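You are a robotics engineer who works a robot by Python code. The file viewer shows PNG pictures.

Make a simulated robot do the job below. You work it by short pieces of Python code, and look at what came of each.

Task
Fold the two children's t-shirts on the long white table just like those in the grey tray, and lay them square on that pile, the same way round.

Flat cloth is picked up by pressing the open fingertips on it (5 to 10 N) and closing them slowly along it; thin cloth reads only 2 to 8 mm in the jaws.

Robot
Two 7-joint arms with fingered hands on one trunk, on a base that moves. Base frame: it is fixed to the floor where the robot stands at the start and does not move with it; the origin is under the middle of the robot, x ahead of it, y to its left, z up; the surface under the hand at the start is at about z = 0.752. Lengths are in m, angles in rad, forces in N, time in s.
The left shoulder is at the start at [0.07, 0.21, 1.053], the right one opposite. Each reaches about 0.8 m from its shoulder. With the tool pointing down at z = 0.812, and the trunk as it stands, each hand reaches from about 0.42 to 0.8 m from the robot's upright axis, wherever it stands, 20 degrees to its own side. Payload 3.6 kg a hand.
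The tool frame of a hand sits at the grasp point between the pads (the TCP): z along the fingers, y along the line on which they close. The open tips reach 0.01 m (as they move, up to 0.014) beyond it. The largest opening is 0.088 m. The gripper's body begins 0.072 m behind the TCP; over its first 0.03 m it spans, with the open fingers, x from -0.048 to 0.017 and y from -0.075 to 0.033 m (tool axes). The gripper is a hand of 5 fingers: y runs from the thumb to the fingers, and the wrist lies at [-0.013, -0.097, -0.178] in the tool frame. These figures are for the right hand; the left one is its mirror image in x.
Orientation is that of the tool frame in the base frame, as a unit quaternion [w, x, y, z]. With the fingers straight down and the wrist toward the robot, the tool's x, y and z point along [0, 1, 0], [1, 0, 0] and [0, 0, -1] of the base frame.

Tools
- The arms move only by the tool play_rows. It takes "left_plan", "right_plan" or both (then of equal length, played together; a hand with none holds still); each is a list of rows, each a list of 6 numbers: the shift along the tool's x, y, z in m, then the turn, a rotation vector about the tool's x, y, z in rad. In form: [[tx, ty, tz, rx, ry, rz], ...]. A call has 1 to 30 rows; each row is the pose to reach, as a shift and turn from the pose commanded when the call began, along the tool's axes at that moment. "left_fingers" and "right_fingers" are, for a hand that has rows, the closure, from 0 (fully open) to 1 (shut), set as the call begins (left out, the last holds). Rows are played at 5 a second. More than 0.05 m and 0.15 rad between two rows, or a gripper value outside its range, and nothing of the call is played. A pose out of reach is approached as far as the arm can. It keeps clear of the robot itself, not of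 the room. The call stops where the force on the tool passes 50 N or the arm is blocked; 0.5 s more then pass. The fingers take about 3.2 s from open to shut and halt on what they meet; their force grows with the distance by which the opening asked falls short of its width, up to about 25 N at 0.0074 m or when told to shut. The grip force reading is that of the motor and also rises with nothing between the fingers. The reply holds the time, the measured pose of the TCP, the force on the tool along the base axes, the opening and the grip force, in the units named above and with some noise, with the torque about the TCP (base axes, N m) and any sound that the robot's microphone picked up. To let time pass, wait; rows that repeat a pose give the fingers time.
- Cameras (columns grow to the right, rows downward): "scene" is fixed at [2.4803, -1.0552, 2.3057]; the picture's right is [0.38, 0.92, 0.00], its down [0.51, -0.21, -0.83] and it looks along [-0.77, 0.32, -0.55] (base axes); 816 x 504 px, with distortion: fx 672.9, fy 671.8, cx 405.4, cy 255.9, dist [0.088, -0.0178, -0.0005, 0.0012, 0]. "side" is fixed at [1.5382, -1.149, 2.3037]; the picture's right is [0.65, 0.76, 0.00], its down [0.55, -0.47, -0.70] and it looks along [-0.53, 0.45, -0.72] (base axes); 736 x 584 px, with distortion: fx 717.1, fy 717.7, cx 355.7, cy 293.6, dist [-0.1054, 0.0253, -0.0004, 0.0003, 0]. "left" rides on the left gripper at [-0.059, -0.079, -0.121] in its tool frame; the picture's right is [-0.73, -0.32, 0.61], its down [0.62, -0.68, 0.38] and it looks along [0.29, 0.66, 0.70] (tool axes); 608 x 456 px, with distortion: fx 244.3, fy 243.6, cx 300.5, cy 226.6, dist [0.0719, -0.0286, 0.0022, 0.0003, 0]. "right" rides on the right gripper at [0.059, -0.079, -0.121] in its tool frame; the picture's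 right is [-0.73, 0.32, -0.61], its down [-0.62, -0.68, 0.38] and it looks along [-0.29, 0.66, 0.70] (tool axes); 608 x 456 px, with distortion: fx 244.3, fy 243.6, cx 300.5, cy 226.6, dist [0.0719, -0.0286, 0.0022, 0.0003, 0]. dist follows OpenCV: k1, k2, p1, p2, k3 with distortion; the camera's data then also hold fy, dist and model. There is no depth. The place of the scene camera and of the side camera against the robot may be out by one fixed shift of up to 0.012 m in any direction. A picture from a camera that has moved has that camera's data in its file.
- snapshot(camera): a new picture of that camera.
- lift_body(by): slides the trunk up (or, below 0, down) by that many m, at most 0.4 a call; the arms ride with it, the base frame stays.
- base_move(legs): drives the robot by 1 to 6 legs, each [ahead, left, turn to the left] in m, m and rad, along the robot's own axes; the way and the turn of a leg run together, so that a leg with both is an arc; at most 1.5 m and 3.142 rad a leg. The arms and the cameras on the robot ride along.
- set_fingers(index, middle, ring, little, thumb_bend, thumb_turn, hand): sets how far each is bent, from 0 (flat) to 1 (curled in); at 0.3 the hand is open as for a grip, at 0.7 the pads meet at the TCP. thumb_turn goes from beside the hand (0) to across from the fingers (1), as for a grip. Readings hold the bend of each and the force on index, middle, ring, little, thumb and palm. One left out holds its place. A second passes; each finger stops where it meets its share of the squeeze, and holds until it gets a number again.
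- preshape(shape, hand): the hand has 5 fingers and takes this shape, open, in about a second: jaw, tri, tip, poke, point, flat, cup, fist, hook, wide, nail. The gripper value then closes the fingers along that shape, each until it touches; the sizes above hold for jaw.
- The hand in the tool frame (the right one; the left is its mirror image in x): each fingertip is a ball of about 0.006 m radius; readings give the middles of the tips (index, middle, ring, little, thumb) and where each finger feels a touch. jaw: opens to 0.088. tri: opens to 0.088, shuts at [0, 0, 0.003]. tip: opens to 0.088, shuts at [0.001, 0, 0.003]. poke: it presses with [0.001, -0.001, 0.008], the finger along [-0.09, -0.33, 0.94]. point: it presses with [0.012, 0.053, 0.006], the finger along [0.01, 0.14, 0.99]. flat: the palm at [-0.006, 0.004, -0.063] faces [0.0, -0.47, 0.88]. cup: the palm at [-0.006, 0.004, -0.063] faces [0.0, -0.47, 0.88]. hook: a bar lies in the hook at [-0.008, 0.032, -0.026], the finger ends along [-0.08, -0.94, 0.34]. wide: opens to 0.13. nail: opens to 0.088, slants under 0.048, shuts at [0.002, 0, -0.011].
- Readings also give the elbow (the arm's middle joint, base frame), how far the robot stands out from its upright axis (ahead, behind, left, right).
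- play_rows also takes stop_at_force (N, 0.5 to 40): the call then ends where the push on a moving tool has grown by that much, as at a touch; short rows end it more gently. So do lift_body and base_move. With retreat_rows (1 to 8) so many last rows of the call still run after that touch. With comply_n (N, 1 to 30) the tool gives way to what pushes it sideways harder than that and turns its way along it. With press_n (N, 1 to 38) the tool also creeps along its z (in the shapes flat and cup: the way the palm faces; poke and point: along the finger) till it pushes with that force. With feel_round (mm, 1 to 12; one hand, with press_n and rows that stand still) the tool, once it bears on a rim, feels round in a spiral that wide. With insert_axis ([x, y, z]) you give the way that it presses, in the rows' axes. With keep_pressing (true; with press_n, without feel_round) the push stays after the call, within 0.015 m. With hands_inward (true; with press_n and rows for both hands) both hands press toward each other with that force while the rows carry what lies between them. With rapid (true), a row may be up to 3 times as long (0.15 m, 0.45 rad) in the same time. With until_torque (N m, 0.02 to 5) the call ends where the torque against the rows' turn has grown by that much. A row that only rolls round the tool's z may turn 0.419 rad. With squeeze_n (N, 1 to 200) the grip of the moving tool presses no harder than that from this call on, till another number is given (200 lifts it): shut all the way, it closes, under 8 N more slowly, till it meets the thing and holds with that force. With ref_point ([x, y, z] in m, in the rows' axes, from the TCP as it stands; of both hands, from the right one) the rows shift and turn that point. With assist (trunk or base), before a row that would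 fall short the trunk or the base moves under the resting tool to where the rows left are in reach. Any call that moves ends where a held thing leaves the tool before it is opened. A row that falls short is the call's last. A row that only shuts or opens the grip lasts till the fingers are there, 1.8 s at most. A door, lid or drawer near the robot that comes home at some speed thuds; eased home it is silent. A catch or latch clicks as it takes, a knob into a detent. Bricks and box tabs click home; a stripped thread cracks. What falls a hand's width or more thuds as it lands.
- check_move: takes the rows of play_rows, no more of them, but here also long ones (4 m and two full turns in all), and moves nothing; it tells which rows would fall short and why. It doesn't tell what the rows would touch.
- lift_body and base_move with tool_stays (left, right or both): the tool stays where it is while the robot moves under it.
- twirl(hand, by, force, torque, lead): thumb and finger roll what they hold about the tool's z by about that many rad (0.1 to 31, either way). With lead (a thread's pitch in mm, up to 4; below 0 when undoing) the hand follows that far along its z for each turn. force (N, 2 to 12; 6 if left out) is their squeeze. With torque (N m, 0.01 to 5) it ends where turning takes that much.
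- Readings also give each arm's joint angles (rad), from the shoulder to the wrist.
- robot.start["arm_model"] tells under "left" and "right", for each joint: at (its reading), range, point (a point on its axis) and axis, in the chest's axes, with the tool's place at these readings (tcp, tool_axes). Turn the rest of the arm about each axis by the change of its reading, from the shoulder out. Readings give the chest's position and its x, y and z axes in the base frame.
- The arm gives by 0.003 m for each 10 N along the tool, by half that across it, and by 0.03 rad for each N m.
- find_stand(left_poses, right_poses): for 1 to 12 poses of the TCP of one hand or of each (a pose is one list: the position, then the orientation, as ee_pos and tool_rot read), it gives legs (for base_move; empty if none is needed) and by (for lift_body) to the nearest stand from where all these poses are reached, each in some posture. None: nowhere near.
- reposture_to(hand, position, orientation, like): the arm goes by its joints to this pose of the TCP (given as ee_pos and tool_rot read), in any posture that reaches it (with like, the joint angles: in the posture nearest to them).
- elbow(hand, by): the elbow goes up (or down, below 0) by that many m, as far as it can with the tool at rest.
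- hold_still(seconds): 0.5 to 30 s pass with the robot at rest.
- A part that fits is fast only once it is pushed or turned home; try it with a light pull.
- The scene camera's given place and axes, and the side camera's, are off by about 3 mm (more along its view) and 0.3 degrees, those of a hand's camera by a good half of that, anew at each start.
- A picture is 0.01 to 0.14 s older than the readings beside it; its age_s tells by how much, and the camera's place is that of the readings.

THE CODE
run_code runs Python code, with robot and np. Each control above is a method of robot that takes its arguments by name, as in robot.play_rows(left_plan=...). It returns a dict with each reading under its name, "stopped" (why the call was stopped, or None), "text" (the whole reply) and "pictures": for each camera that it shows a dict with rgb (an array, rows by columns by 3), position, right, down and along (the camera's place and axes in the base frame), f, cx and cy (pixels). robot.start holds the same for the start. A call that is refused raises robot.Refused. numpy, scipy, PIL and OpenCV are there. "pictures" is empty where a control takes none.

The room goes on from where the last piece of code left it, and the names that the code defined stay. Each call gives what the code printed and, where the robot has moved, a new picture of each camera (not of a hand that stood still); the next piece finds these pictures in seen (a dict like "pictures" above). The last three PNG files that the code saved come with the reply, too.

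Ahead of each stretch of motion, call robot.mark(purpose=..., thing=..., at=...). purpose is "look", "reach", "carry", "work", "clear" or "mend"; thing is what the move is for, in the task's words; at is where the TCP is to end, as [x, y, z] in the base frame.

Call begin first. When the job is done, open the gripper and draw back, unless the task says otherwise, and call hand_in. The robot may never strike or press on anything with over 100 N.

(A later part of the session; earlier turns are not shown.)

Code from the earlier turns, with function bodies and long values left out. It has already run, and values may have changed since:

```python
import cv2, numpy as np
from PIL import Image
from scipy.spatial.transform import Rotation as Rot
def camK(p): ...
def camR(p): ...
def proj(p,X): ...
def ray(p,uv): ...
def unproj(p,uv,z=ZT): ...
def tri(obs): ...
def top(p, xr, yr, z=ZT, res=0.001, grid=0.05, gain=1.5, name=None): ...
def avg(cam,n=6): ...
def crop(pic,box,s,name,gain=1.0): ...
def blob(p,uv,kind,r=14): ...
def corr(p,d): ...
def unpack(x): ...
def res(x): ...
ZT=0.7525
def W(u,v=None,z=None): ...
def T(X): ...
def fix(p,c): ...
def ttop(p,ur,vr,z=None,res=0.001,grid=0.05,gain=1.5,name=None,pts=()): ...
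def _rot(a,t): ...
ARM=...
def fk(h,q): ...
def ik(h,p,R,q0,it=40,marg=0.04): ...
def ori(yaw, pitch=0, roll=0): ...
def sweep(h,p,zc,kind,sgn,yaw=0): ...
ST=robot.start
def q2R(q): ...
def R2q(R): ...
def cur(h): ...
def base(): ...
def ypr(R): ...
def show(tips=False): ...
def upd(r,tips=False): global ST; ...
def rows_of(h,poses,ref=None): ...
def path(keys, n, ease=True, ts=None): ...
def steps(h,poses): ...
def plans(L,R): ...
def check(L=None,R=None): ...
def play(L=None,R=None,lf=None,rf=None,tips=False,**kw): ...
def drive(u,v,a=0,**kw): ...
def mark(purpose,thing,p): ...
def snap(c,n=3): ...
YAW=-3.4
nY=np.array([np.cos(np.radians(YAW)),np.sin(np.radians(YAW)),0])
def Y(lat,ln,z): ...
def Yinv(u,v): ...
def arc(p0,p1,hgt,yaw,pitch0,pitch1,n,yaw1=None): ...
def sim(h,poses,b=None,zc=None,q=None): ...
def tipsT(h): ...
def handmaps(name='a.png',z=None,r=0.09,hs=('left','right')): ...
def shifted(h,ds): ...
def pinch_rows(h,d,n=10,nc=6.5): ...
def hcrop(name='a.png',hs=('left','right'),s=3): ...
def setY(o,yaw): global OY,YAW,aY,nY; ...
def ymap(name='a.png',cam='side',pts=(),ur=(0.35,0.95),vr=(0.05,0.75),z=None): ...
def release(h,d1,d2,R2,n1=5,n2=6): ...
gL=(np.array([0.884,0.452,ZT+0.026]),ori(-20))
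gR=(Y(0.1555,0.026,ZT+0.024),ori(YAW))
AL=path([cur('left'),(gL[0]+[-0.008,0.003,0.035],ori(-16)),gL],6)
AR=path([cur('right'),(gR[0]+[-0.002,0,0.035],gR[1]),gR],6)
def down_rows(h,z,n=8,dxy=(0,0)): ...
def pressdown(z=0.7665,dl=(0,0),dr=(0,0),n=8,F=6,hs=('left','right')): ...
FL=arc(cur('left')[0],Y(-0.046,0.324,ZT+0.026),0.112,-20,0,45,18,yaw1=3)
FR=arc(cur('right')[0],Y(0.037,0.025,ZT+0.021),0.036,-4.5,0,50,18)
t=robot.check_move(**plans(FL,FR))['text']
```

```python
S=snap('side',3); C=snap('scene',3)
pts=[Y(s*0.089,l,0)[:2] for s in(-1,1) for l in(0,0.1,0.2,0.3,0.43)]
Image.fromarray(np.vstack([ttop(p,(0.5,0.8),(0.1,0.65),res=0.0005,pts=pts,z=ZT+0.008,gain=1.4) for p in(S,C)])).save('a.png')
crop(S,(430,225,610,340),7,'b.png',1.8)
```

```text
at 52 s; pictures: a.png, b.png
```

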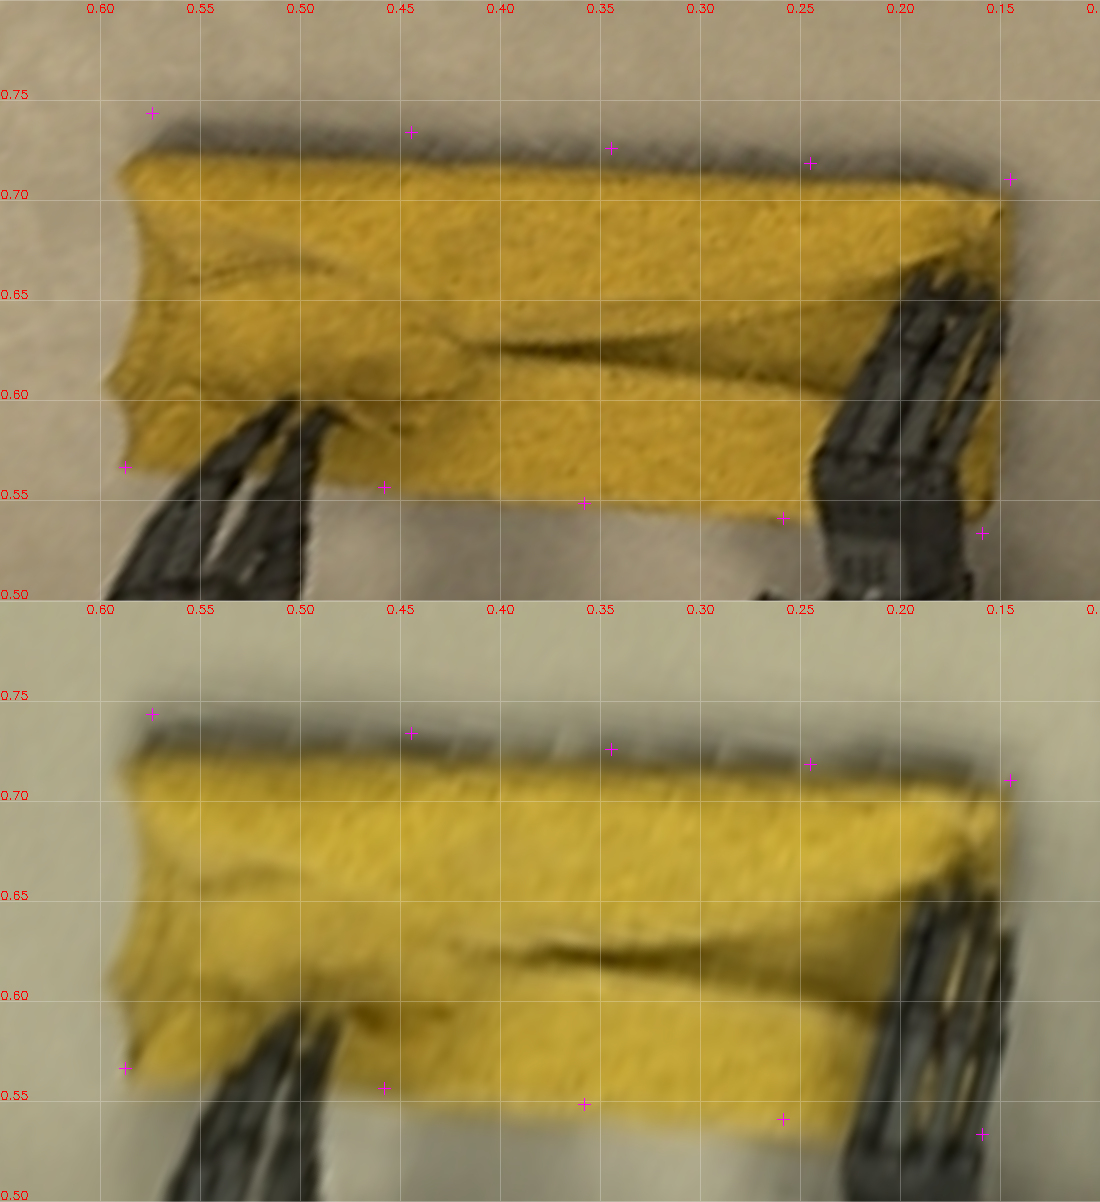

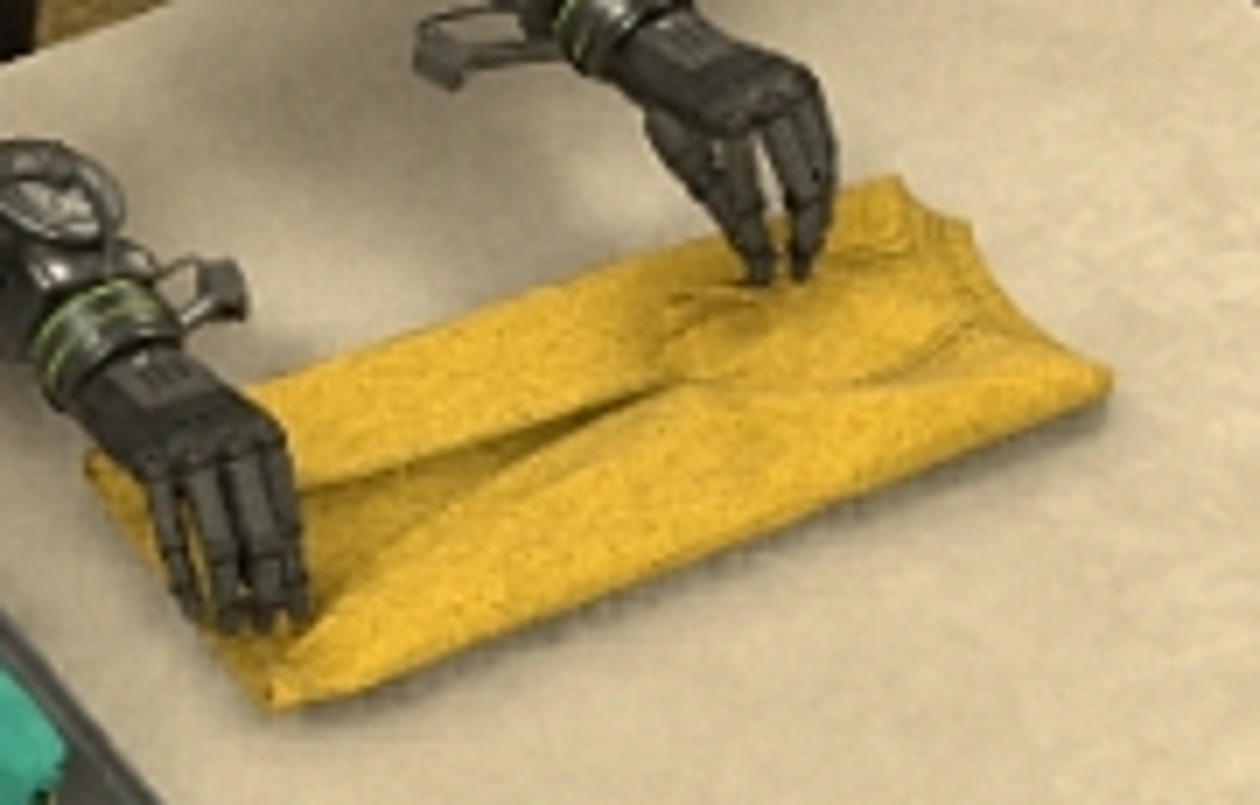

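```python
ML=path([cur('left'),(Y(-0.018,0.326,ZT+0.062),ori(4,35)),(Y(0.034,0.328,ZT+0.09),ori(3,25)),(Y(0.004,0.328,ZT+0.06),ori(5,33)),(Y(-0.010,0.328,ZT+0.028),ori(7,38))],13,ts=[0,0.25,0.52,0.77,1])
MR=path([cur('right'),(Y(0.05,0.025,ZT+0.034),ori(-4.4,42)),(Y(0.072,0.025,ZT+0.043),ori(-4.4,30)),(Y(0.058,0.025,ZT+0.034),ori(-4.4,36)),(Y(0.050,0.025,ZT+0.022),ori(-4.4,40))],13,ts=[0,0.25,0.52,0.77,1])
mark('mend','yellow t-shirt',ML[-1][0])
play(ML,MR)
S=snap('side',2)
ttop(S,(0.5,0.8),(0.1,0.65),res=0.0005,pts=pts,z=ZT+0.008,gain=1.4,name='a.png'); crop(S,(430,225,610,340),7,'b.png',1.8)
```

```text
t 55.3 stopped None base [0.189 0.323 0.004] chest z 1.1276
  left [0.6366 0.4793 0.7803] [ 7.1 38.2  0.4] F [0.8, 0.1, -0.5] open 0.0 grip 25.2 [0.0, 0.0, 0.0, 0.0, 0.0, 0.0] q [0.052, 0.707, -0.915, 2.161, -0.833, -1.187, 1.436]
  right [0.6736 0.1732 0.7739] [-4.2 39.9 -0.4] F [-0.3, 0.1, 1.8] open 0.0 grip 24.9 [0.0, 0.1, 0.0, 0.0, 0.1, 0.1] q [0.323, 0.745, -1.148, 2.037, -0.775, -1.204, 1.583]
["left joints allow a turn about the tool's z of: [4.538, -1.222]", "right joints allow a turn about the tool's z of: [1.222, -2.094]"]
at 55 s; pictures: scene, right, left, side, a.png, b.png
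```

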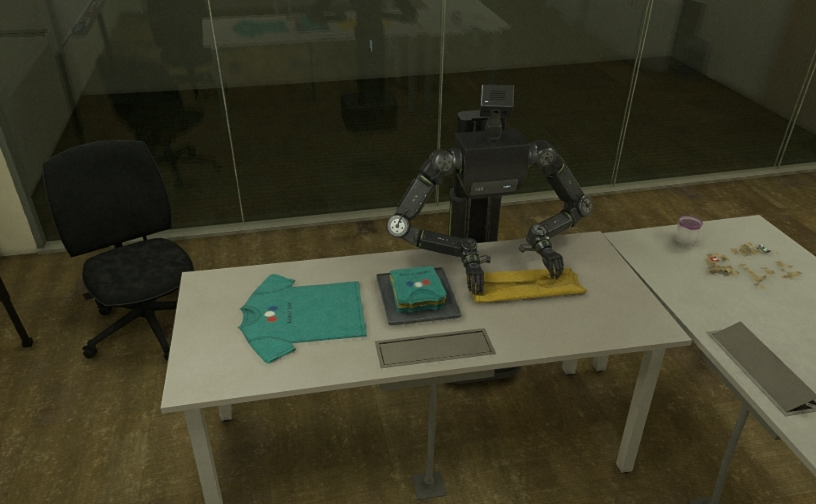

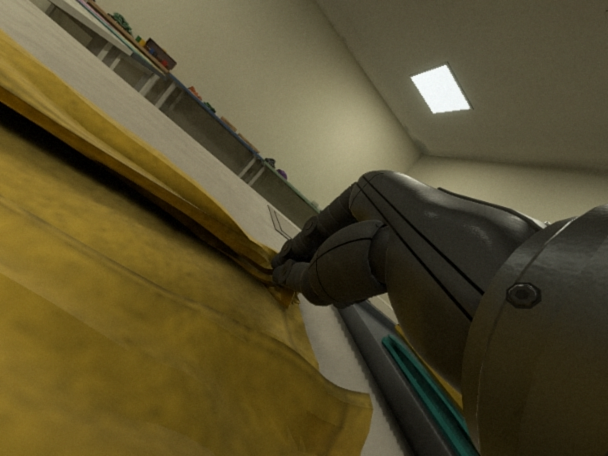

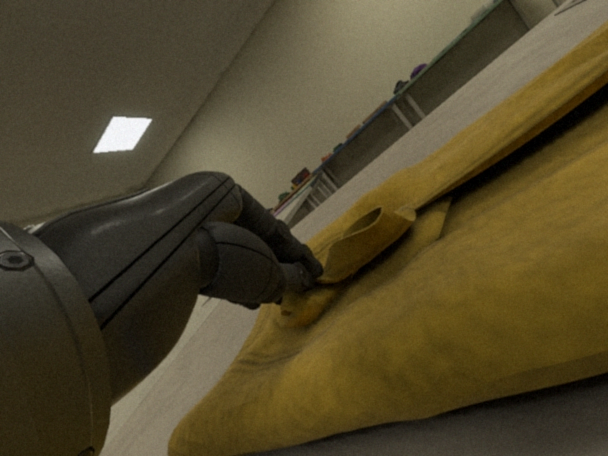

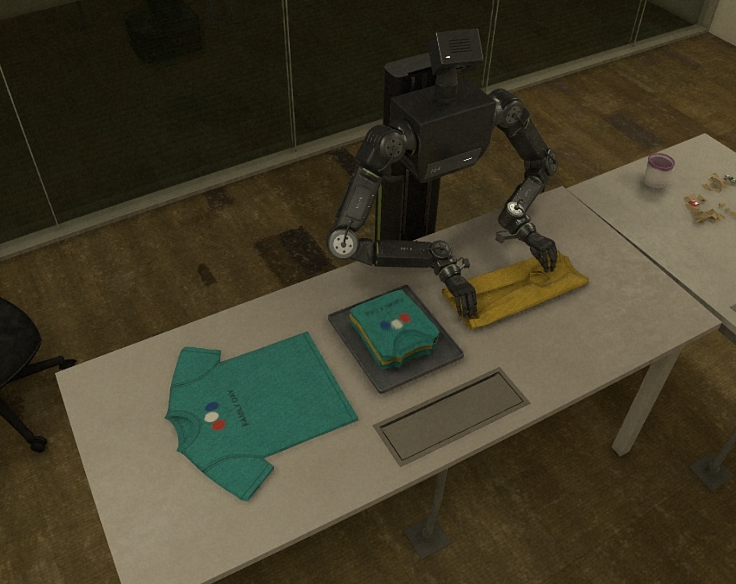

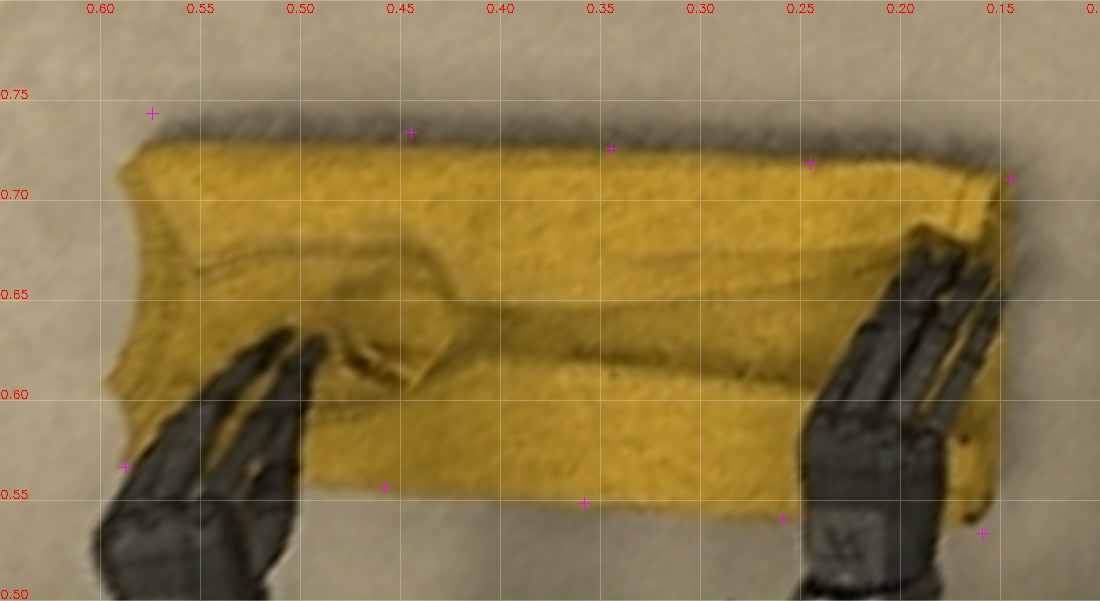

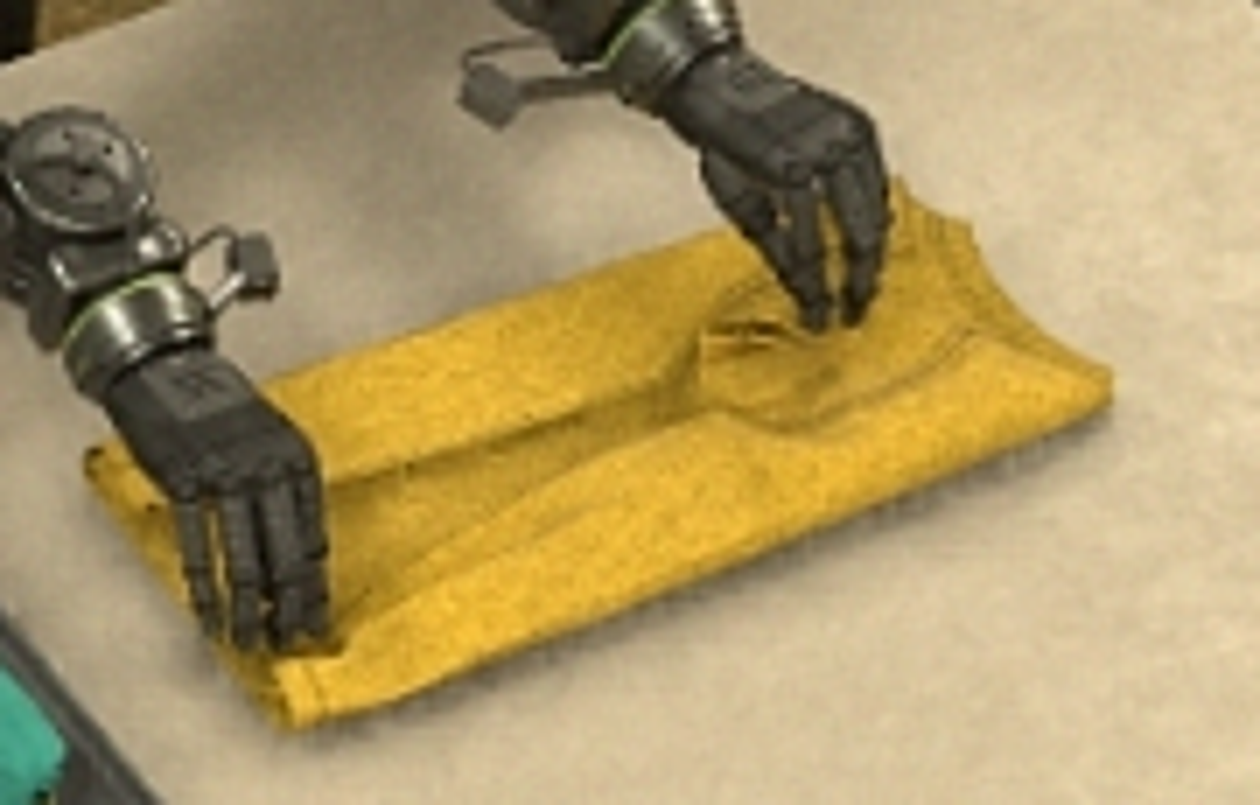

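```python
p,R=cur('left'); a=[(p+np.array([-0.007,0,0.001]),R),(p+np.array([-0.012,0,0.003]),R),(p+np.array([-0.015,0,0.007]),R),(p+np.array([-0.019,0,0.011]),R),(p+np.array([-0.025,0,0.016]),R)]
RL=a+path([a[-1],(p+np.array([-0.04,-0.003,0.04]),ori(0,28)),(p+np.array([-0.01,-0.04,0.10]),ori(-25,5))],10)
p,R=cur('right'); a=[(p+np.array([-0.001,0,0.002]),R),(p+np.array([-0.003,0,0.005]),R),(p+np.array([-0.006,0,0.009]),R),(p+np.array([-0.011,0,0.012]),R),(p+np.array([-0.018,0,0.016]),R)]
RR=a+path([a[-1],(p+np.array([-0.04,0,0.04]),ori(-4,30)),(p+np.array([-0.06,0.0,0.10]),ori(-10,5))],10)
print(steps('left',RL),steps('right',RR))
mark('clear','yellow t-shirt',RL[-1][0])
play(RL,RR,0.54,0.54)
S=snap('side',3); C=snap('scene',3)
ttop(S,(0.5,0.8),(0.1,0.65),res=0.0005,pts=pts,z=ZT+0.008,gain=1.4,name='a.png'); crop(S,(430,225,610,340),7,'b.png',1.8)
crop(C,(400,320,660,400),5,'c.png',3.0)
```

```text
(np.float64(0.01642625192562797), 0.13400081087233923) (np.float64(0.015390375204695913), 0.1075178375998782)
t 58.5 stopped None base [0.189 0.323 0.004] chest z 1.1272
  left [0.6098 0.454  0.8645] [-18.9  11.    0.9] F [0.4, -0.1, -0.6] open 0.0405 grip 0.1 [0.0, 0.1, 0.0, 0.1, 0.0, 0.0] q [0.431, 0.902, -0.794, 2.463, 0.351, -1.325, 0.848]
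  right [0.6179 0.1727 0.8505] [-7.7 14.7  0.8] F [-0.2, 0.2, 0.7] open 0.0407 grip 0.1 [0.2, 0.0, 0.1, 0.0, 0.0, 0.0] q [-0.152, -0.157, -0.211, 2.436, -0.36, -1.405, 0.122]
["right hand out of reach, approached as far as the arm can: row 12 (row 12: the arm would meet the robot's body; short by 0.006 m and 0.052 rad)", "left joints allow a turn about the tool's z of: [4.363, -0.175]", "right joints allow a turn about the tool's z of: [0.0, -0.175]"]
at 59 s; pictures: scene, right, left, side, a.png, b.png, c.png
```

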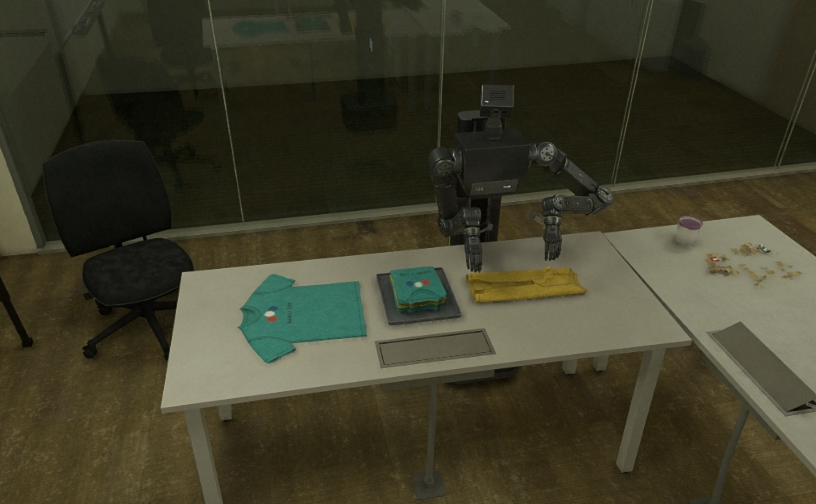

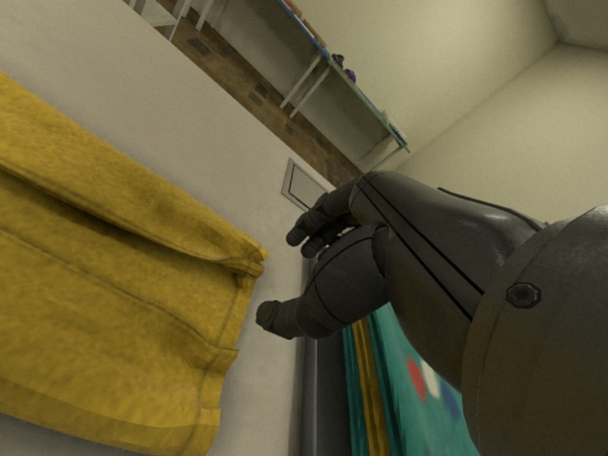

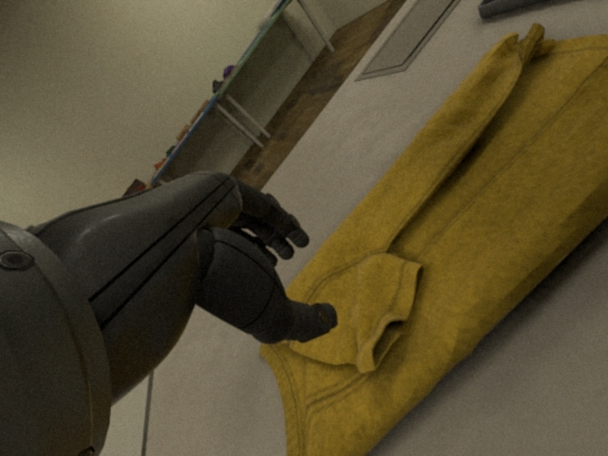

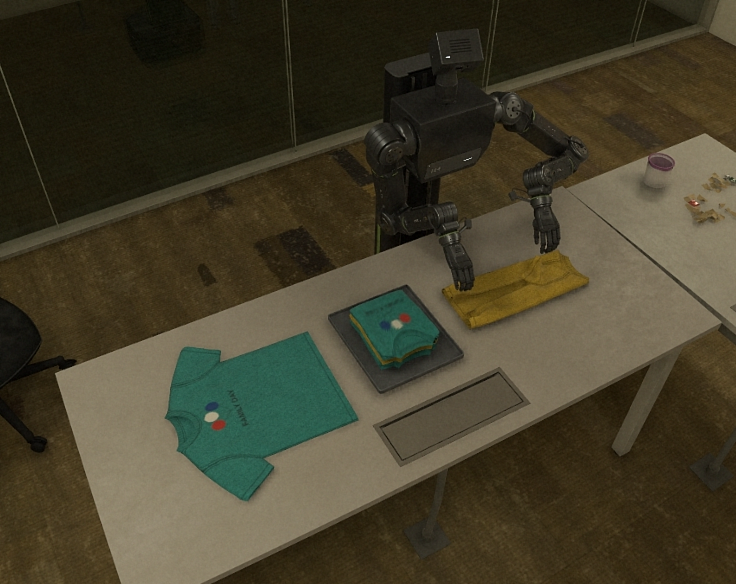

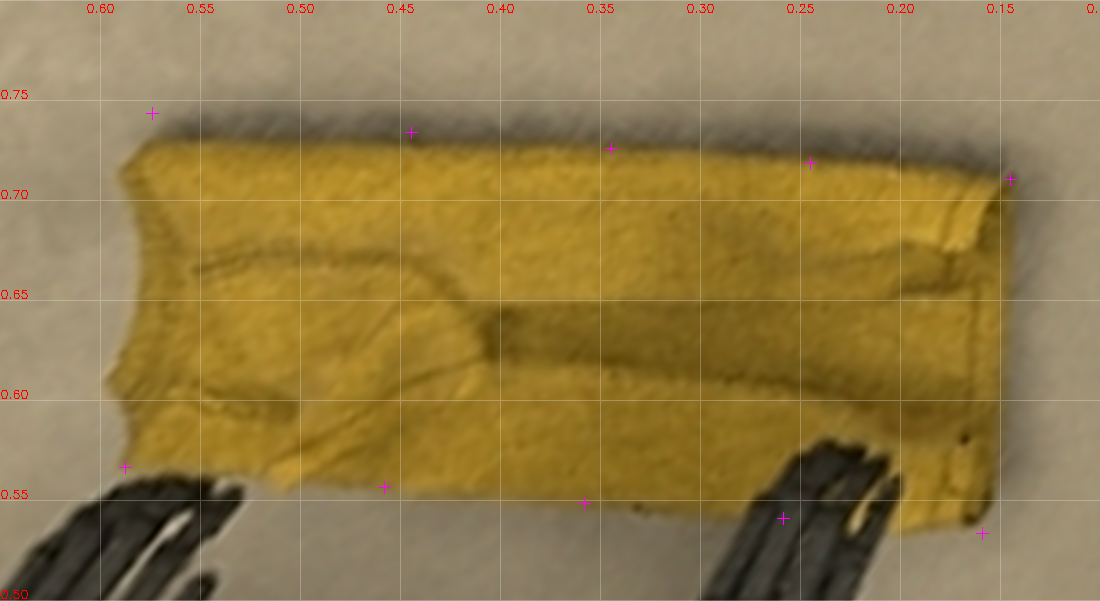

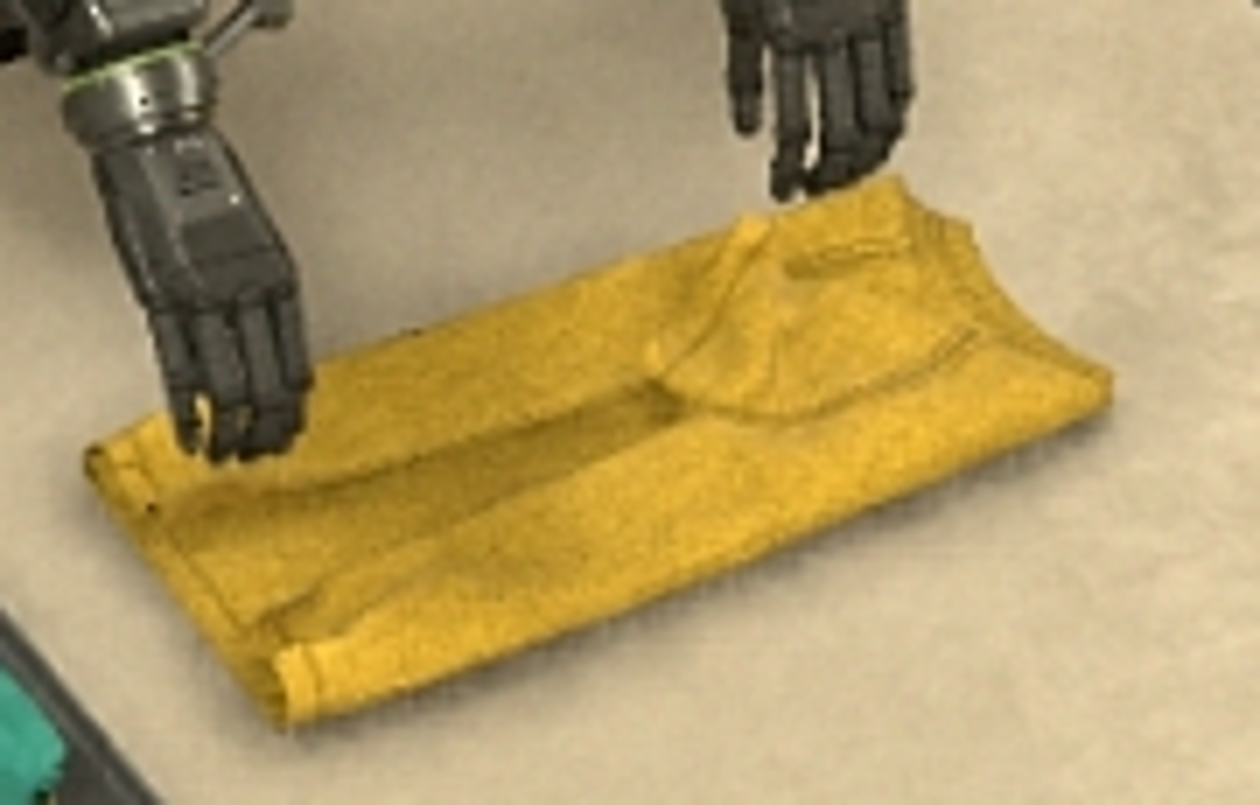

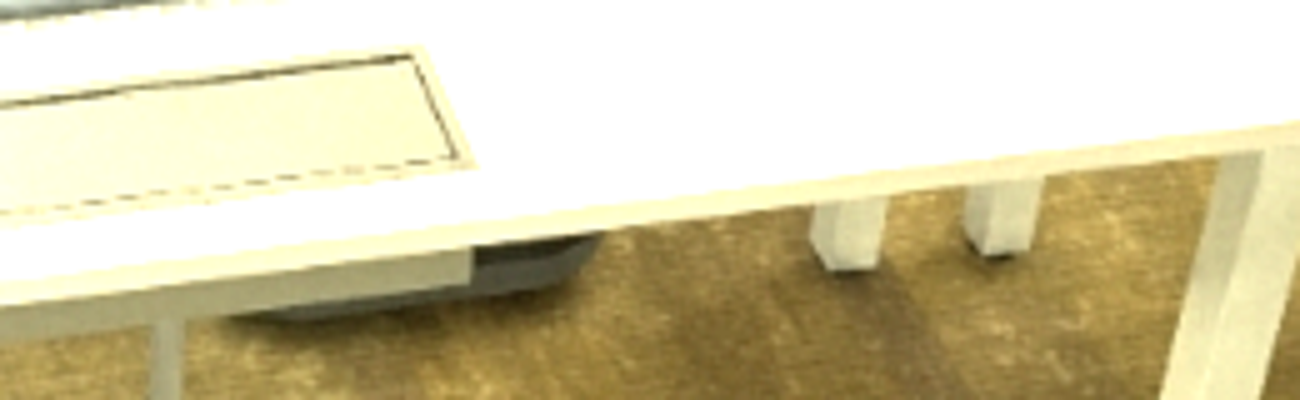

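```python
for uv in [(400+240/5,320+316/5),(400+300/5,320+321/5),(400+530/5,320+292/5),(400+570/5,320+281/5),(400+597/5,320+245/5)]: print(np.round(T(unproj(C,[uv],0.03))[0]-[0.189,0.323,0],3))
for uv in [(400+825/5,320+268/5),(400+877/5,320+265/5),(400+810/5,320+243/5)]: print('leg',np.round(T(unproj(C,[uv],0.02))[0],3))
print(ST['stands out'],T(ST['left_elbow']),T(ST['right_elbow']))
# swivel-aware reach test
def best_ik(h,p,R,b,zc,seeds):
    Rb=Rot.from_euler('z',b[2]).as_matrix(); out=[]
    for q0 in seeds:
        q,e,pts=ik(h,Rb.T@(np.array(p)-[b[0],b[1],zc]),Rb.T@R,q0,it=60,marg=0.1)
        if e<1e-3: out.append((q,pts))
    return out
def Rax(axis,deg): return Rot.from_rotvec(np.radians(deg)*np.array(axis,float)/np.linalg.norm(axis)).as_matrix()
def hand_pair(c,face,half,toe,pitch,z):
    # c: middle point, face: yaw that both hands face; returns left,right poses
    f=np.array([np.cos(np.radians(face)),np.sin(np.radians(face)),0]); l=np.array([-f[1],f[0],0]); c=np.array([c[0],c[1],z]); Rp=Rax(l,-pitch)
    return (c+half*l,Rp@ori(face-toe)),(c-half*l,Rp@ori(face+toe))
def seq_ok(seq,b,zc):
    res=[]
    for j,h in enumerate(('left','right')):
        ps=[s[j] for s in seq]; Rb=Rot.from_euler('z',b[2]).as_matrix()
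        x,Rx,_,_=fk(h,ARM[h]['at']); start=(Rb@x+[b[0],b[1],zc],Rb@Rx)
        full=path([start,ps[0]],8,ease=False)+path(ps,4*len(ps),ease=False)
        Q,E=sim(h,full,b,zc,ARM[h]['at']); res.append(E[7:].max())
    return res
half=[hand_pair((0.627,0.17),-93,0.058,20,0,0.762),hand_pair((0.637,0.37),-93,0.058,20,12,0.94),hand_pair((0.648,0.565),-93,0.058,20,25,0.79)]
pick=[hand_pair((0.637,0.39),-93,0.058,20,0,0.762),hand_pair((0.637,0.45),-93,0.058,20,0,1.04)]
for zc in(1.127,1.2):
  for b in[(0.19,0.32,0),(0.12,0.42,0),(0.17,0.42,0),(0.12,0.45,-0.4),(0.17,0.42,-0.4),(0.15,0.45,-0.7),(0.05,0.55,-0.3)]:
    print(zc,b,np.round(seq_ok(half,b,zc),3),np.round(seq_ok(pick,b,zc),3))
```

```text
[ 0.201 -0.17   0.03 ]
[ 0.218 -0.115  0.03 ]
[0.219 0.111 0.03 ]
[0.211 0.154 0.03 ]
[0.168 0.196 0.03 ]
leg [0.416 0.729 0.02 ]
leg [0.421 0.78  0.02 ]
leg [0.381 0.728 0.02 ]
[0.48, 0.27, 0.51, 0.27] [0.3639524 0.7591572 0.948    ] [0.24192122 0.16436279 0.825     ]
1.127 (0.19, 0.32, 0) [0.011 0.181] [0.    0.045]
1.127 (0.12, 0.42, 0) [0.122 0.128] [0.009 0.009]
1.127 (0.17, 0.42, 0) [0.049 0.128] [0.    0.005]
1.127 (0.12, 0.45, -0.4) [0.152 0.186] [0.    0.045]
1.127 (0.17, 0.42, -0.4) [0.    0.198] [0.    0.048]
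1.127 (0.15, 0.45, -0.7) [0.013 0.226] [0.    0.082]
1.127 (0.05, 0.55, -0.3) [0.173 0.121] [0.055 0.009]
1.2 (0.19, 0.32, 0) [0.05  0.184] [0.    0.042]
1.2 (0.12, 0.42, 0) [0.153 0.167] [0.106 0.002]
1.2 (0.17, 0.42, 0) [0.065 0.129] [0.    0.007]
1.2 (0.12, 0.45, -0.4) [0.118 0.186] [0.    0.046]
1.2 (0.17, 0.42, -0.4) [0.    0.198] [0.    0.052]
1.2 (0.15, 0.45, -0.7) [0.    0.201] [0.    0.089]
1.2 (0.05, 0.55, -0.3) [0.208 0.132] [0.082 0.003]
at 59 s; pictures: none, as the robot has not moved
```

```python
setY((0.626,0.149),-3.4)
FA=90+YAW  # yaw facing the collar
def oriT(yaw,tilt,axis):  # tilt about a world axis
    return Rax(axis,tilt)@ori(yaw)
def arc2(p0,p1,hgt,R0_,axis,tilt1,n,dyaw=0):
    out=[];p0=np.array(p0);p1=np.array(p1)
    for i in range(1,n+1):
        s=i/n; s=s-0.5*np.sin(2*np.pi*s)/(2*np.pi); th=np.pi*s; k=(1-np.cos(th))/2; k=0.65*k+0.35*s
        m=np.clip((s-0.15)/0.8,0,1); m=m*m*(3-2*m)
        out.append((p0+(p1-p0)*k+[0,0,hgt*np.sin(th)],Rax([0,0,1],dyaw*m)@Rax(axis,tilt1*m)@R0_))
    return out
def chk(L,R):
    out=[]
    n=len(L if L is not None else R)
    idx=list(range(n)) if n<=30 else sorted(set(np.round(np.linspace(0,n-1,30)).astype(int)))
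    t=robot.check_move(**plans(None if L is None else [L[i] for i in idx],None if R is None else [R[i] for i in idx]))['text']
    t='\n'.join(l for l in t.split('\n') if 'fingertips' not in l); print(t[:900]); return 'would fall short' not in t
hz=ZT+0.042
gL=(Y(0.058,0.015,hz),ori(FA-180)); gR=(Y(-0.064,0.016,hz),ori(FA))
AR=path([cur('right'),(np.array([0.60,0.15,0.855]),ori(35,8)),(gR[0]+[0.004,-0.004,0.035],ori(FA-12)),gR],20)
AL=path([cur('left'),(np.array([0.67,0.37,0.87]),ori(-55,5)),(gL[0]+[0.002,0.03,0.04],ori(FA-172)),gL],20)
print(steps('left',AL),steps('right',AR))
HL=arc2(Y(0.058,0.035,ZT+0.012),Y(0.058,0.39,ZT+0.04),0.15,gL[1],nY,-35,20)
HR=arc2(Y(-0.064,0.036,ZT+0.012),Y(-0.064,0.39,ZT+0.04),0.15,gR[1],nY,-30,20)
print(HL[-1][1][:,2],HR[-1][1][:,2])
chk(AL,AR); chk(AL+HL,AR+HR)
```

```text
(np.float64(0.033916105772518926), 0.1282394213923186) (np.float64(0.010278228891771437), 0.1495459879205501)
[-0.03401674 -0.57256684 -0.81915204] [-0.02965319 -0.49911991 -0.8660254 ]
right hand would fall short: row 3, 4, 5, 6, 7, 8, 9, 10, 11, 12, 13, 14, 15, 16, 17, 18, 19, 20 (row 3: the arm would meet the robot's body; short by 0.004 m and 0.087 rad; another posture of the arm reaches the last pose; with assist the robot looks for a place from which the rows are in reach)
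right hand would fall short: row 3, 4, 5, 6, 7, 8, 9, 10, 11, 12, 13, 14, 15, 16, 17, 18, 19, 20, 21, 22, 23, 24, 25, 26, 27, 28, 29, 30 (row 3: the arm would meet the robot's body; short by 0.008 m and 0.14 rad; no clear posture reaches the last pose from here; it does with the base 0.0 m ahead and 0.1 to the left and the trunk moved by -0.15; with assist the robot looks for a place from which the rows are in reach)
at 59 s; pictures: scene, side
```

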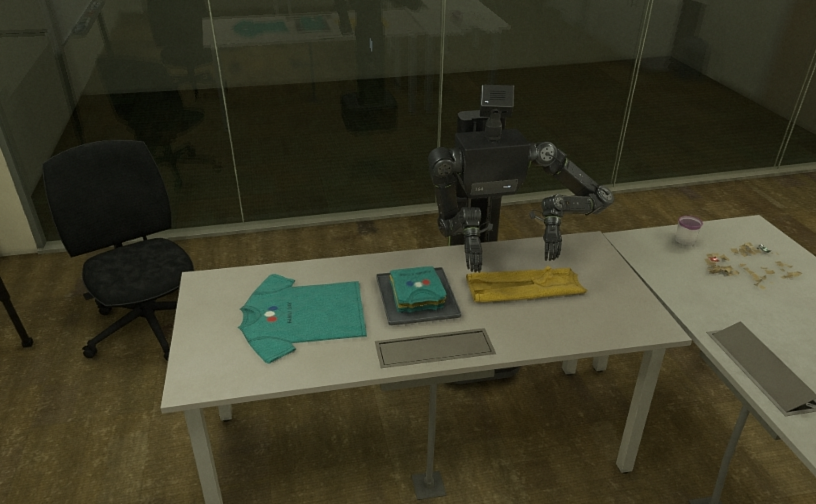

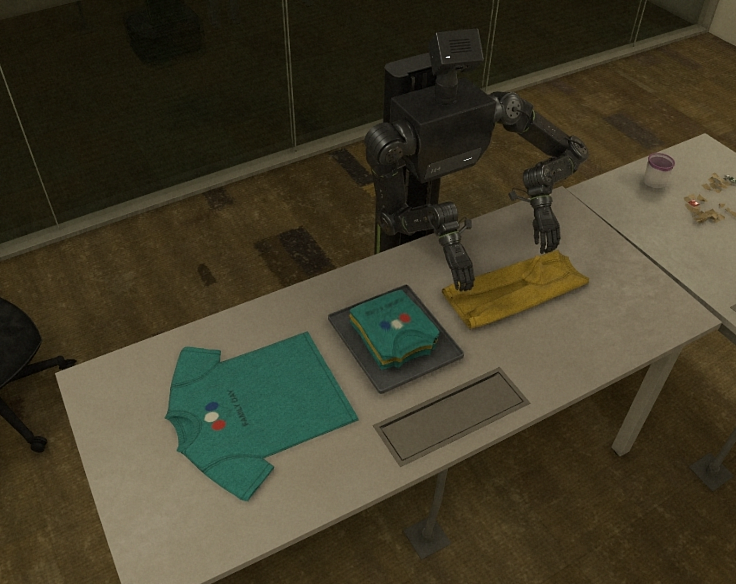

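```python
rng=np.random.default_rng(0)
def segbox(a,b,lo,hi):
    t=np.linspace(0,1,8)[:,None]; P=a+(b-a)*t; d=np.maximum(np.maximum(lo-P,P-hi),0); return np.linalg.norm(d,axis=1).min()
CH=(np.array([-0.06,-0.135,-0.16]),np.array([0.135,0.135,0.08]))
def postures(h,p,R,b,zc,n=14):
    Rb=Rot.from_euler('z',b[2]).as_matrix(); rg=ARM[h]['rg']; out=[]
    for i in range(n):
        q0=ARM[h]['at']*np.array([0.8,1,1,0.8,0.5,0.7,0.8])+rng.normal(size=7)*np.array([.5,.3,.4,.3,1.0,.5,1.2])*(i>0)
        q,e,pts=ik(h,Rb.T@(np.array(p)-[b[0],b[1],zc]),Rb.T@R,np.clip(q0,rg[:,0]+.1,rg[:,1]-.1),it=50,marg=0.05)
        if e<1e-3:
            cl=min(segbox(pts[2]*0.5+pts[3]*0.5,pts[3],*CH),segbox(pts[3],pts[5],*CH))
            out.append((q,min((q-rg[:,0]).min(),(rg[:,1]-q).min()),cl,pts[3]))
    return out
def score(h,pose,b,zc):
    o=[x for x in postures(h,*pose,b,zc) if x[2]>0.06]
    return round(max([x[1] for x in o]),2) if o else None
keysL=[(Y(0.058,0.015,ZT+0.01),gL[1]),HL[9],HL[-1],(Y(0.058,0.24,ZT+0.01),gL[1])]
keysR=[(Y(-0.064,0.016,ZT+0.01),gR[1]),HR[9],HR[-1],(Y(-0.064,0.24,ZT+0.01),gR[1]),(Y(-0.058,0.24,ZT+0.01),ori(FA-180+25))]
for b in[(0.189,0.323,0),(0.19,0.38,0),(0.16,0.38,0),(0.19,0.42,0),(0.16,0.42,0)]:
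    print(b,[score('left',k,b,1.127) for k in keysL],[score('right',k,b,1.127) for k in keysR])
```

```text
(0.189, 0.323, 0) [np.float64(0.34), np.float64(0.54), np.float64(0.08), np.float64(0.65)] [np.float64(0.49), np.float64(0.55), None, np.float64(0.44), None]
(0.19, 0.38, 0) [np.float64(0.1), np.float64(0.61), np.float64(0.25), np.float64(0.69)] [np.float64(0.53), np.float64(0.44), np.float64(0.17), np.float64(0.62), None]
(0.16, 0.38, 0) [None, np.float64(0.62), np.float64(0.12), np.float64(0.64)] [np.float64(0.64), np.float64(0.56), np.float64(0.14), np.float64(0.49), np.float64(0.08)]
(0.19, 0.42, 0) [None, np.float64(0.7), np.float64(0.35), np.float64(0.68)] [np.float64(0.59), np.float64(0.38), np.float64(0.28), np.float64(0.57), np.float64(0.05)]
(0.16, 0.42, 0) [None, np.float64(0.58), np.float64(0.24), np.float64(0.63)] [np.float64(0.62), np.float64(0.5), np.float64(0.26), np.float64(0.68), np.float64(0.05)]
at 59 s; pictures: none, as the robot has not moved
```

```python
V=np.array([0,1.,0])
def laykeys(yawL,yawR,zp=0.81):
    out=[]
    for u,z,t in((0.73,zp+0.215,20),(0.62,zp+0.11,30),(0.535,zp+0.03,35)):
        out.append(((np.array([u,0.002,z]),Rax(V,-t)@ori(yawL)),(np.array([u,-0.118,z]),Rax(V,-t)@ori(yawR))))
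    return out
print(laykeys(0,180)[-1][0][1][:,2])
for zc in(1.127,1.25):
  for b in[(0.12,-0.06,0),(0.15,-0.15,0.4),(0.15,-0.25,0.7),(0.2,-0.25,0.7),(0.2,-0.2,0.4)]:
    K=laykeys(15,165)
    print(zc,b,[score('left',k[0],b,zc) for k in K],[score('right',k[1],b,zc) for k in K])
K=laykeys(-22,22)
for b in[(0.12,-0.06,0),(0.06,-0.06,0)]: print('same',b,[score('left',k[0],b,1.127) for k in K],[score('right',k[1],b,1.127) for k in K])
for b in[(0.16,0.40,0),(0.13,0.42,0),(0.13,0.46,0),(0.11,0.48,0),(0.13,0.46,0.2),(0.13,0.46,-0.2)]:
  for toe in(22,):
    print(b,toe,[(score('left',(Y(0.06,ln,z),ori(FA-180-toe)),b,1.127),score('right',(Y(-0.06,ln,z),ori(FA-180+toe)),b,1.127)) for ln,z in((0.24,0.762),(0.235,0.88))])
```

```text
[ 0.57357644  0.         -0.81915204]
1.127 (0.12, -0.06, 0) [np.float64(0.27), None, np.float64(0.15)] [None, np.float64(0.35), np.float64(0.35)]
1.127 (0.15, -0.15, 0.4) [np.float64(0.46), np.float64(0.14), np.float64(0.26)] [np.float64(0.05), np.float64(0.24), np.float64(0.22)]
1.127 (0.15, -0.25, 0.7) [np.float64(0.39), np.float64(0.43), np.float64(0.42)] [np.float64(0.08), np.float64(0.23), np.float64(0.25)]
1.127 (0.2, -0.25, 0.7) [np.float64(0.51), np.float64(0.3), np.float64(0.26)] [np.float64(0.14), np.float64(0.33), np.float64(0.15)]
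1.127 (0.2, -0.2, 0.4) [np.float64(0.4), np.float64(0.05), np.float64(0.09)] [np.float64(0.13), np.float64(0.38), np.float64(0.23)]
1.25 (0.12, -0.06, 0) [np.float64(0.24), np.float64(0.27), np.float64(0.43)] [None, np.float64(0.41), np.float64(0.39)]
1.25 (0.15, -0.15, 0.4) [np.float64(0.4), np.float64(0.36), np.float64(0.41)] [np.float64(0.2), np.float64(0.44), np.float64(0.44)]
1.25 (0.15, -0.25, 0.7) [np.float64(0.38), np.float64(0.58), np.float64(0.77)] [np.float64(0.23), np.float64(0.45), np.float64(0.34)]
1.25 (0.2, -0.25, 0.7) [np.float64(0.51), np.float64(0.44), np.float64(0.63)] [np.float64(0.28), np.float64(0.34), np.float64(0.3)]
1.25 (0.2, -0.2, 0.4) [np.float64(0.38), np.float64(0.28), np.float64(0.41)] [np.float64(0.24), np.float64(0.44), np.float64(0.32)]
same (0.12, -0.06, 0) [np.float64(0.55), np.float64(0.2), np.float64(0.12)] [np.float64(0.57), np.float64(0.19), np.float64(0.07)]
same (0.06, -0.06, 0) [np.float64(0.6), np.float64(0.37), np.float64(0.27)] [np.float64(0.65), np.float64(0.36), np.float64(0.3)]
(0.16, 0.4, 0) 22 [(np.float64(0.34), np.float64(0.05)), (np.float64(0.33), np.float64(0.14))]
(0.13, 0.42, 0) 22 [(None, np.float64(0.1)), (np.float64(0.18), np.float64(0.13))]
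(0.13, 0.46, 0) 22 [(None, np.float64(0.1)), (np.float64(0.08), np.float64(0.12))]
(0.11, 0.48, 0) 22 [(None, np.float64(0.09)), (None, np.float64(0.09))]
(0.13, 0.46, 0.2) 22 [(None, None), (None, np.float64(0.08))]
(0.13, 0.46, -0.2) 22 [(np.float64(0.35), np.float64(0.07)), (np.float64(0.3), np.float64(0.11))]
at 59 s; pictures: none, as the robot has not moved
```

```python
b=(0.19,0.375,0); zc=1.127
yR=FA-15; yL=FA-180+15
hov=(Y(-0.064,0.016,ZT+0.085),ori(yR-5))
q0=np.array(ST['right_joint angles'])
def jpath(h,q0,q1,b,zc,n=9):
    Rb=Rot.from_euler('z',b[2]).as_matrix(); o=np.array([b[0],b[1],zc])
    for t in np.linspace(0,1,n):
        x,R,pts,_=fk(h,q0+(q1-q0)*t); print(np.round(Rb@x+o,3),ypr(Rb@R),'elbow',np.round(Rb@pts[3]+o,3))
PS=sorted(postures('right',*hov,b,zc,20),key=lambda x:-x[1])
for x in PS[:10]: print(np.round(x[0],2),round(x[1],2),round(x[2],3),np.round(x[3],2))
jpath('right',q0,PS[0][0],b,zc)
```

```text
[ 1.34  1.36 -1.74  2.24  1.52 -0.68 -0.38] 0.27 0.267 [ 0.16 -0.5  -0.02]
[ 1.76  1.32 -2.2   2.24  1.56 -0.57 -0.37] 0.27 0.266 [ 0.17 -0.5   0.  ]
[ 1.55  1.35 -1.97  2.24  1.53 -0.63 -0.37] 0.27 0.267 [ 0.16 -0.5  -0.01]
[-0.81  2.26  0.14  2.24 -0.61  0.07  2.01] 0.27 0.23 [ 0.23 -0.44  0.12]
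[ 1.12  1.37 -1.5   2.24  1.5  -0.73 -0.38] 0.27 0.267 [ 0.15 -0.5  -0.04]
[ 1.54  1.35 -1.96  2.24  1.53 -0.63 -0.37] 0.27 0.267 [ 0.16 -0.5  -0.01]
[ 1.95  1.28 -2.42  2.24  1.59 -0.5  -0.37] 0.15 0.263 [ 0.18 -0.5   0.02]
[ 2.01  1.25 -2.49  2.24  1.6  -0.47 -0.37] 0.07 0.262 [ 0.18 -0.5   0.03]
[ 2.02  1.25 -2.5   2.24  1.6  -0.47 -0.37] 0.06 0.262 [ 0.18 -0.5   0.03]
[ 2.02  1.25 -2.5   2.24  1.61 -0.47 -0.38] 0.06 0.262 [ 0.18 -0.5   0.03]
[0.616 0.227 0.852] [-7.7 14.9  0.8] elbow [0.241 0.219 0.824]
[0.648 0.308 0.911] [18.2 27.7 -4.7] elbow [0.296 0.166 0.821]
[0.639 0.373 0.935] [ 45.6  31.1 -16.2] elbow [0.348 0.113 0.837]
[0.614 0.405 0.924] [ 67.5  25.7 -24.5] elbow [0.392 0.06  0.87 ]
[0.592 0.397 0.891] [ 80.4  16.3 -25.5] elbow [0.421 0.011 0.916]
[0.579 0.355 0.856] [ 85.7   7.4 -21.1] elbow [ 0.431 -0.035  0.97 ]
[0.572 0.293 0.835] [ 84.7   1.3 -14.1] elbow [ 0.421 -0.075  1.023]
[0.568 0.227 0.83 ] [78.  -1.3 -6.8] elbow [ 0.391 -0.107  1.07 ]
[0.563 0.169 0.838] [66.6  0.1  0. ] elbow [ 0.345 -0.13   1.102]
at 59 s; pictures: none, as the robot has not moved
```

```python
def swivel(h,q,n=26,sgn=1):
    q=np.array(q,float); x0,R0_,_,_=fk(h,q); prev=None
    for i in range(n):
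        x,R,pts,axs=fk(h,q); J=np.vstack([np.cross(axs,x-pts).T,0.2*axs.T]); nv=np.linalg.svd(J)[2][-1]
        if prev is None: nv=nv*np.sign(nv[1])*sgn
        else: nv=nv*np.sign(nv@prev)
        prev=nv
        if i%2==0: print(np.round(q,2),np.round(pts[3],3))
        q=q+0.14*nv; q,_,_=ik(h,x0,R0_,q,marg=-0.5)
swivel('right',q0)
```

```text
[-0.15 -0.16 -0.21  2.44 -0.36 -1.4   0.12] [ 0.051 -0.156 -0.303]
[-0.11  0.02 -0.29  2.44 -0.33 -1.47  0.3 ] [ 0.063 -0.209 -0.308]
[-0.05  0.19 -0.37  2.44 -0.28 -1.53  0.49] [ 0.081 -0.259 -0.304]
[ 0.03  0.35 -0.47  2.44 -0.23 -1.57  0.66] [ 0.102 -0.304 -0.291]
[ 0.12  0.5  -0.58  2.44 -0.17 -1.61  0.84] [ 0.126 -0.344 -0.271]
[ 0.24  0.63 -0.71  2.44 -0.11 -1.63  1.  ] [ 0.15  -0.376 -0.246]
[ 0.37  0.73 -0.86  2.44 -0.05 -1.64  1.16] [ 0.173 -0.399 -0.219]
[ 0.52  0.81 -1.03  2.44 -0.   -1.65  1.3 ] [ 0.195 -0.416 -0.19 ]
[ 0.68  0.87 -1.2   2.44  0.05 -1.64  1.42] [ 0.215 -0.426 -0.163]
[ 0.86  0.9  -1.38  2.44  0.09 -1.64  1.54] [ 0.233 -0.432 -0.135]
[ 1.03  0.91 -1.56  2.44  0.13 -1.62  1.65] [ 0.249 -0.434 -0.108]
[ 1.2   0.9  -1.75  2.44  0.17 -1.61  1.76] [ 0.265 -0.433 -0.081]
[ 1.37  0.87 -1.93  2.44  0.21 -1.58  1.88] [ 0.28  -0.427 -0.052]
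at 59 s; pictures: none, as the robot has not moved
```

```python
gR=(Y(-0.064,0.016,hz),ori(yR)); gL=(Y(0.058,0.015,hz),ori(yL))
def emu(poses,dv=0,du=0,dz=0): return [(p-np.array([du,dv,dz]),R) for p,R in poses]
p0,R0_=cur('right')
cands={'a':[(p0+[0.03,0,0],ori(5,22)),(p0+[0.02,-0.01,-0.005],ori(45,15))],
'b':[(p0+[0.04,0.0,-0.01],ori(0,15)),(p0+[0.02,-0.01,-0.015],ori(45,8))],
'c':[(p0+[0.0,0.02,0.0],ori(20,28)),(p0+[-0.02,0.0,-0.005],ori(60,20))],
'd':[(p0+[0.06,0.0,-0.01],ori(0,12)),(p0+[0.04,-0.01,-0.015],ori(45,4))],
'e':[(p0+[0.0,0.05,0.0],ori(20,25)),(p0+[-0.02,0.02,-0.005],ori(60,15))]}
for k,v in cands.items():
    A=path([cur('right')]+v+emu([(gR[0]+[0.004,-0.004,0.03],ori(yR-4)),gR],0.052),24)
    print(k,np.round(steps('right',A),3)); chk(None,A)
```

```text
a [0.019 0.156]
every row is in reach
b [0.02  0.155]
every row is in reach
c [0.017 0.149]
every row is in reach
d [0.023 0.17 ]
right hand would fall short: row 4, 5, 6, 7, 8, 9, 10, 11, 12, 13, 14, 15, 16, 17, 18, 19, 20, 21, 22, 23, 24 (row 4: the arm would meet the robot's body; short by 0.006 m and 0.017 rad; another posture of the arm reaches the last pose; with assist the robot looks for a place from which the rows are in reach)
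e [0.023 0.156]
every row is in reach
at 59 s; pictures: scene, side
```

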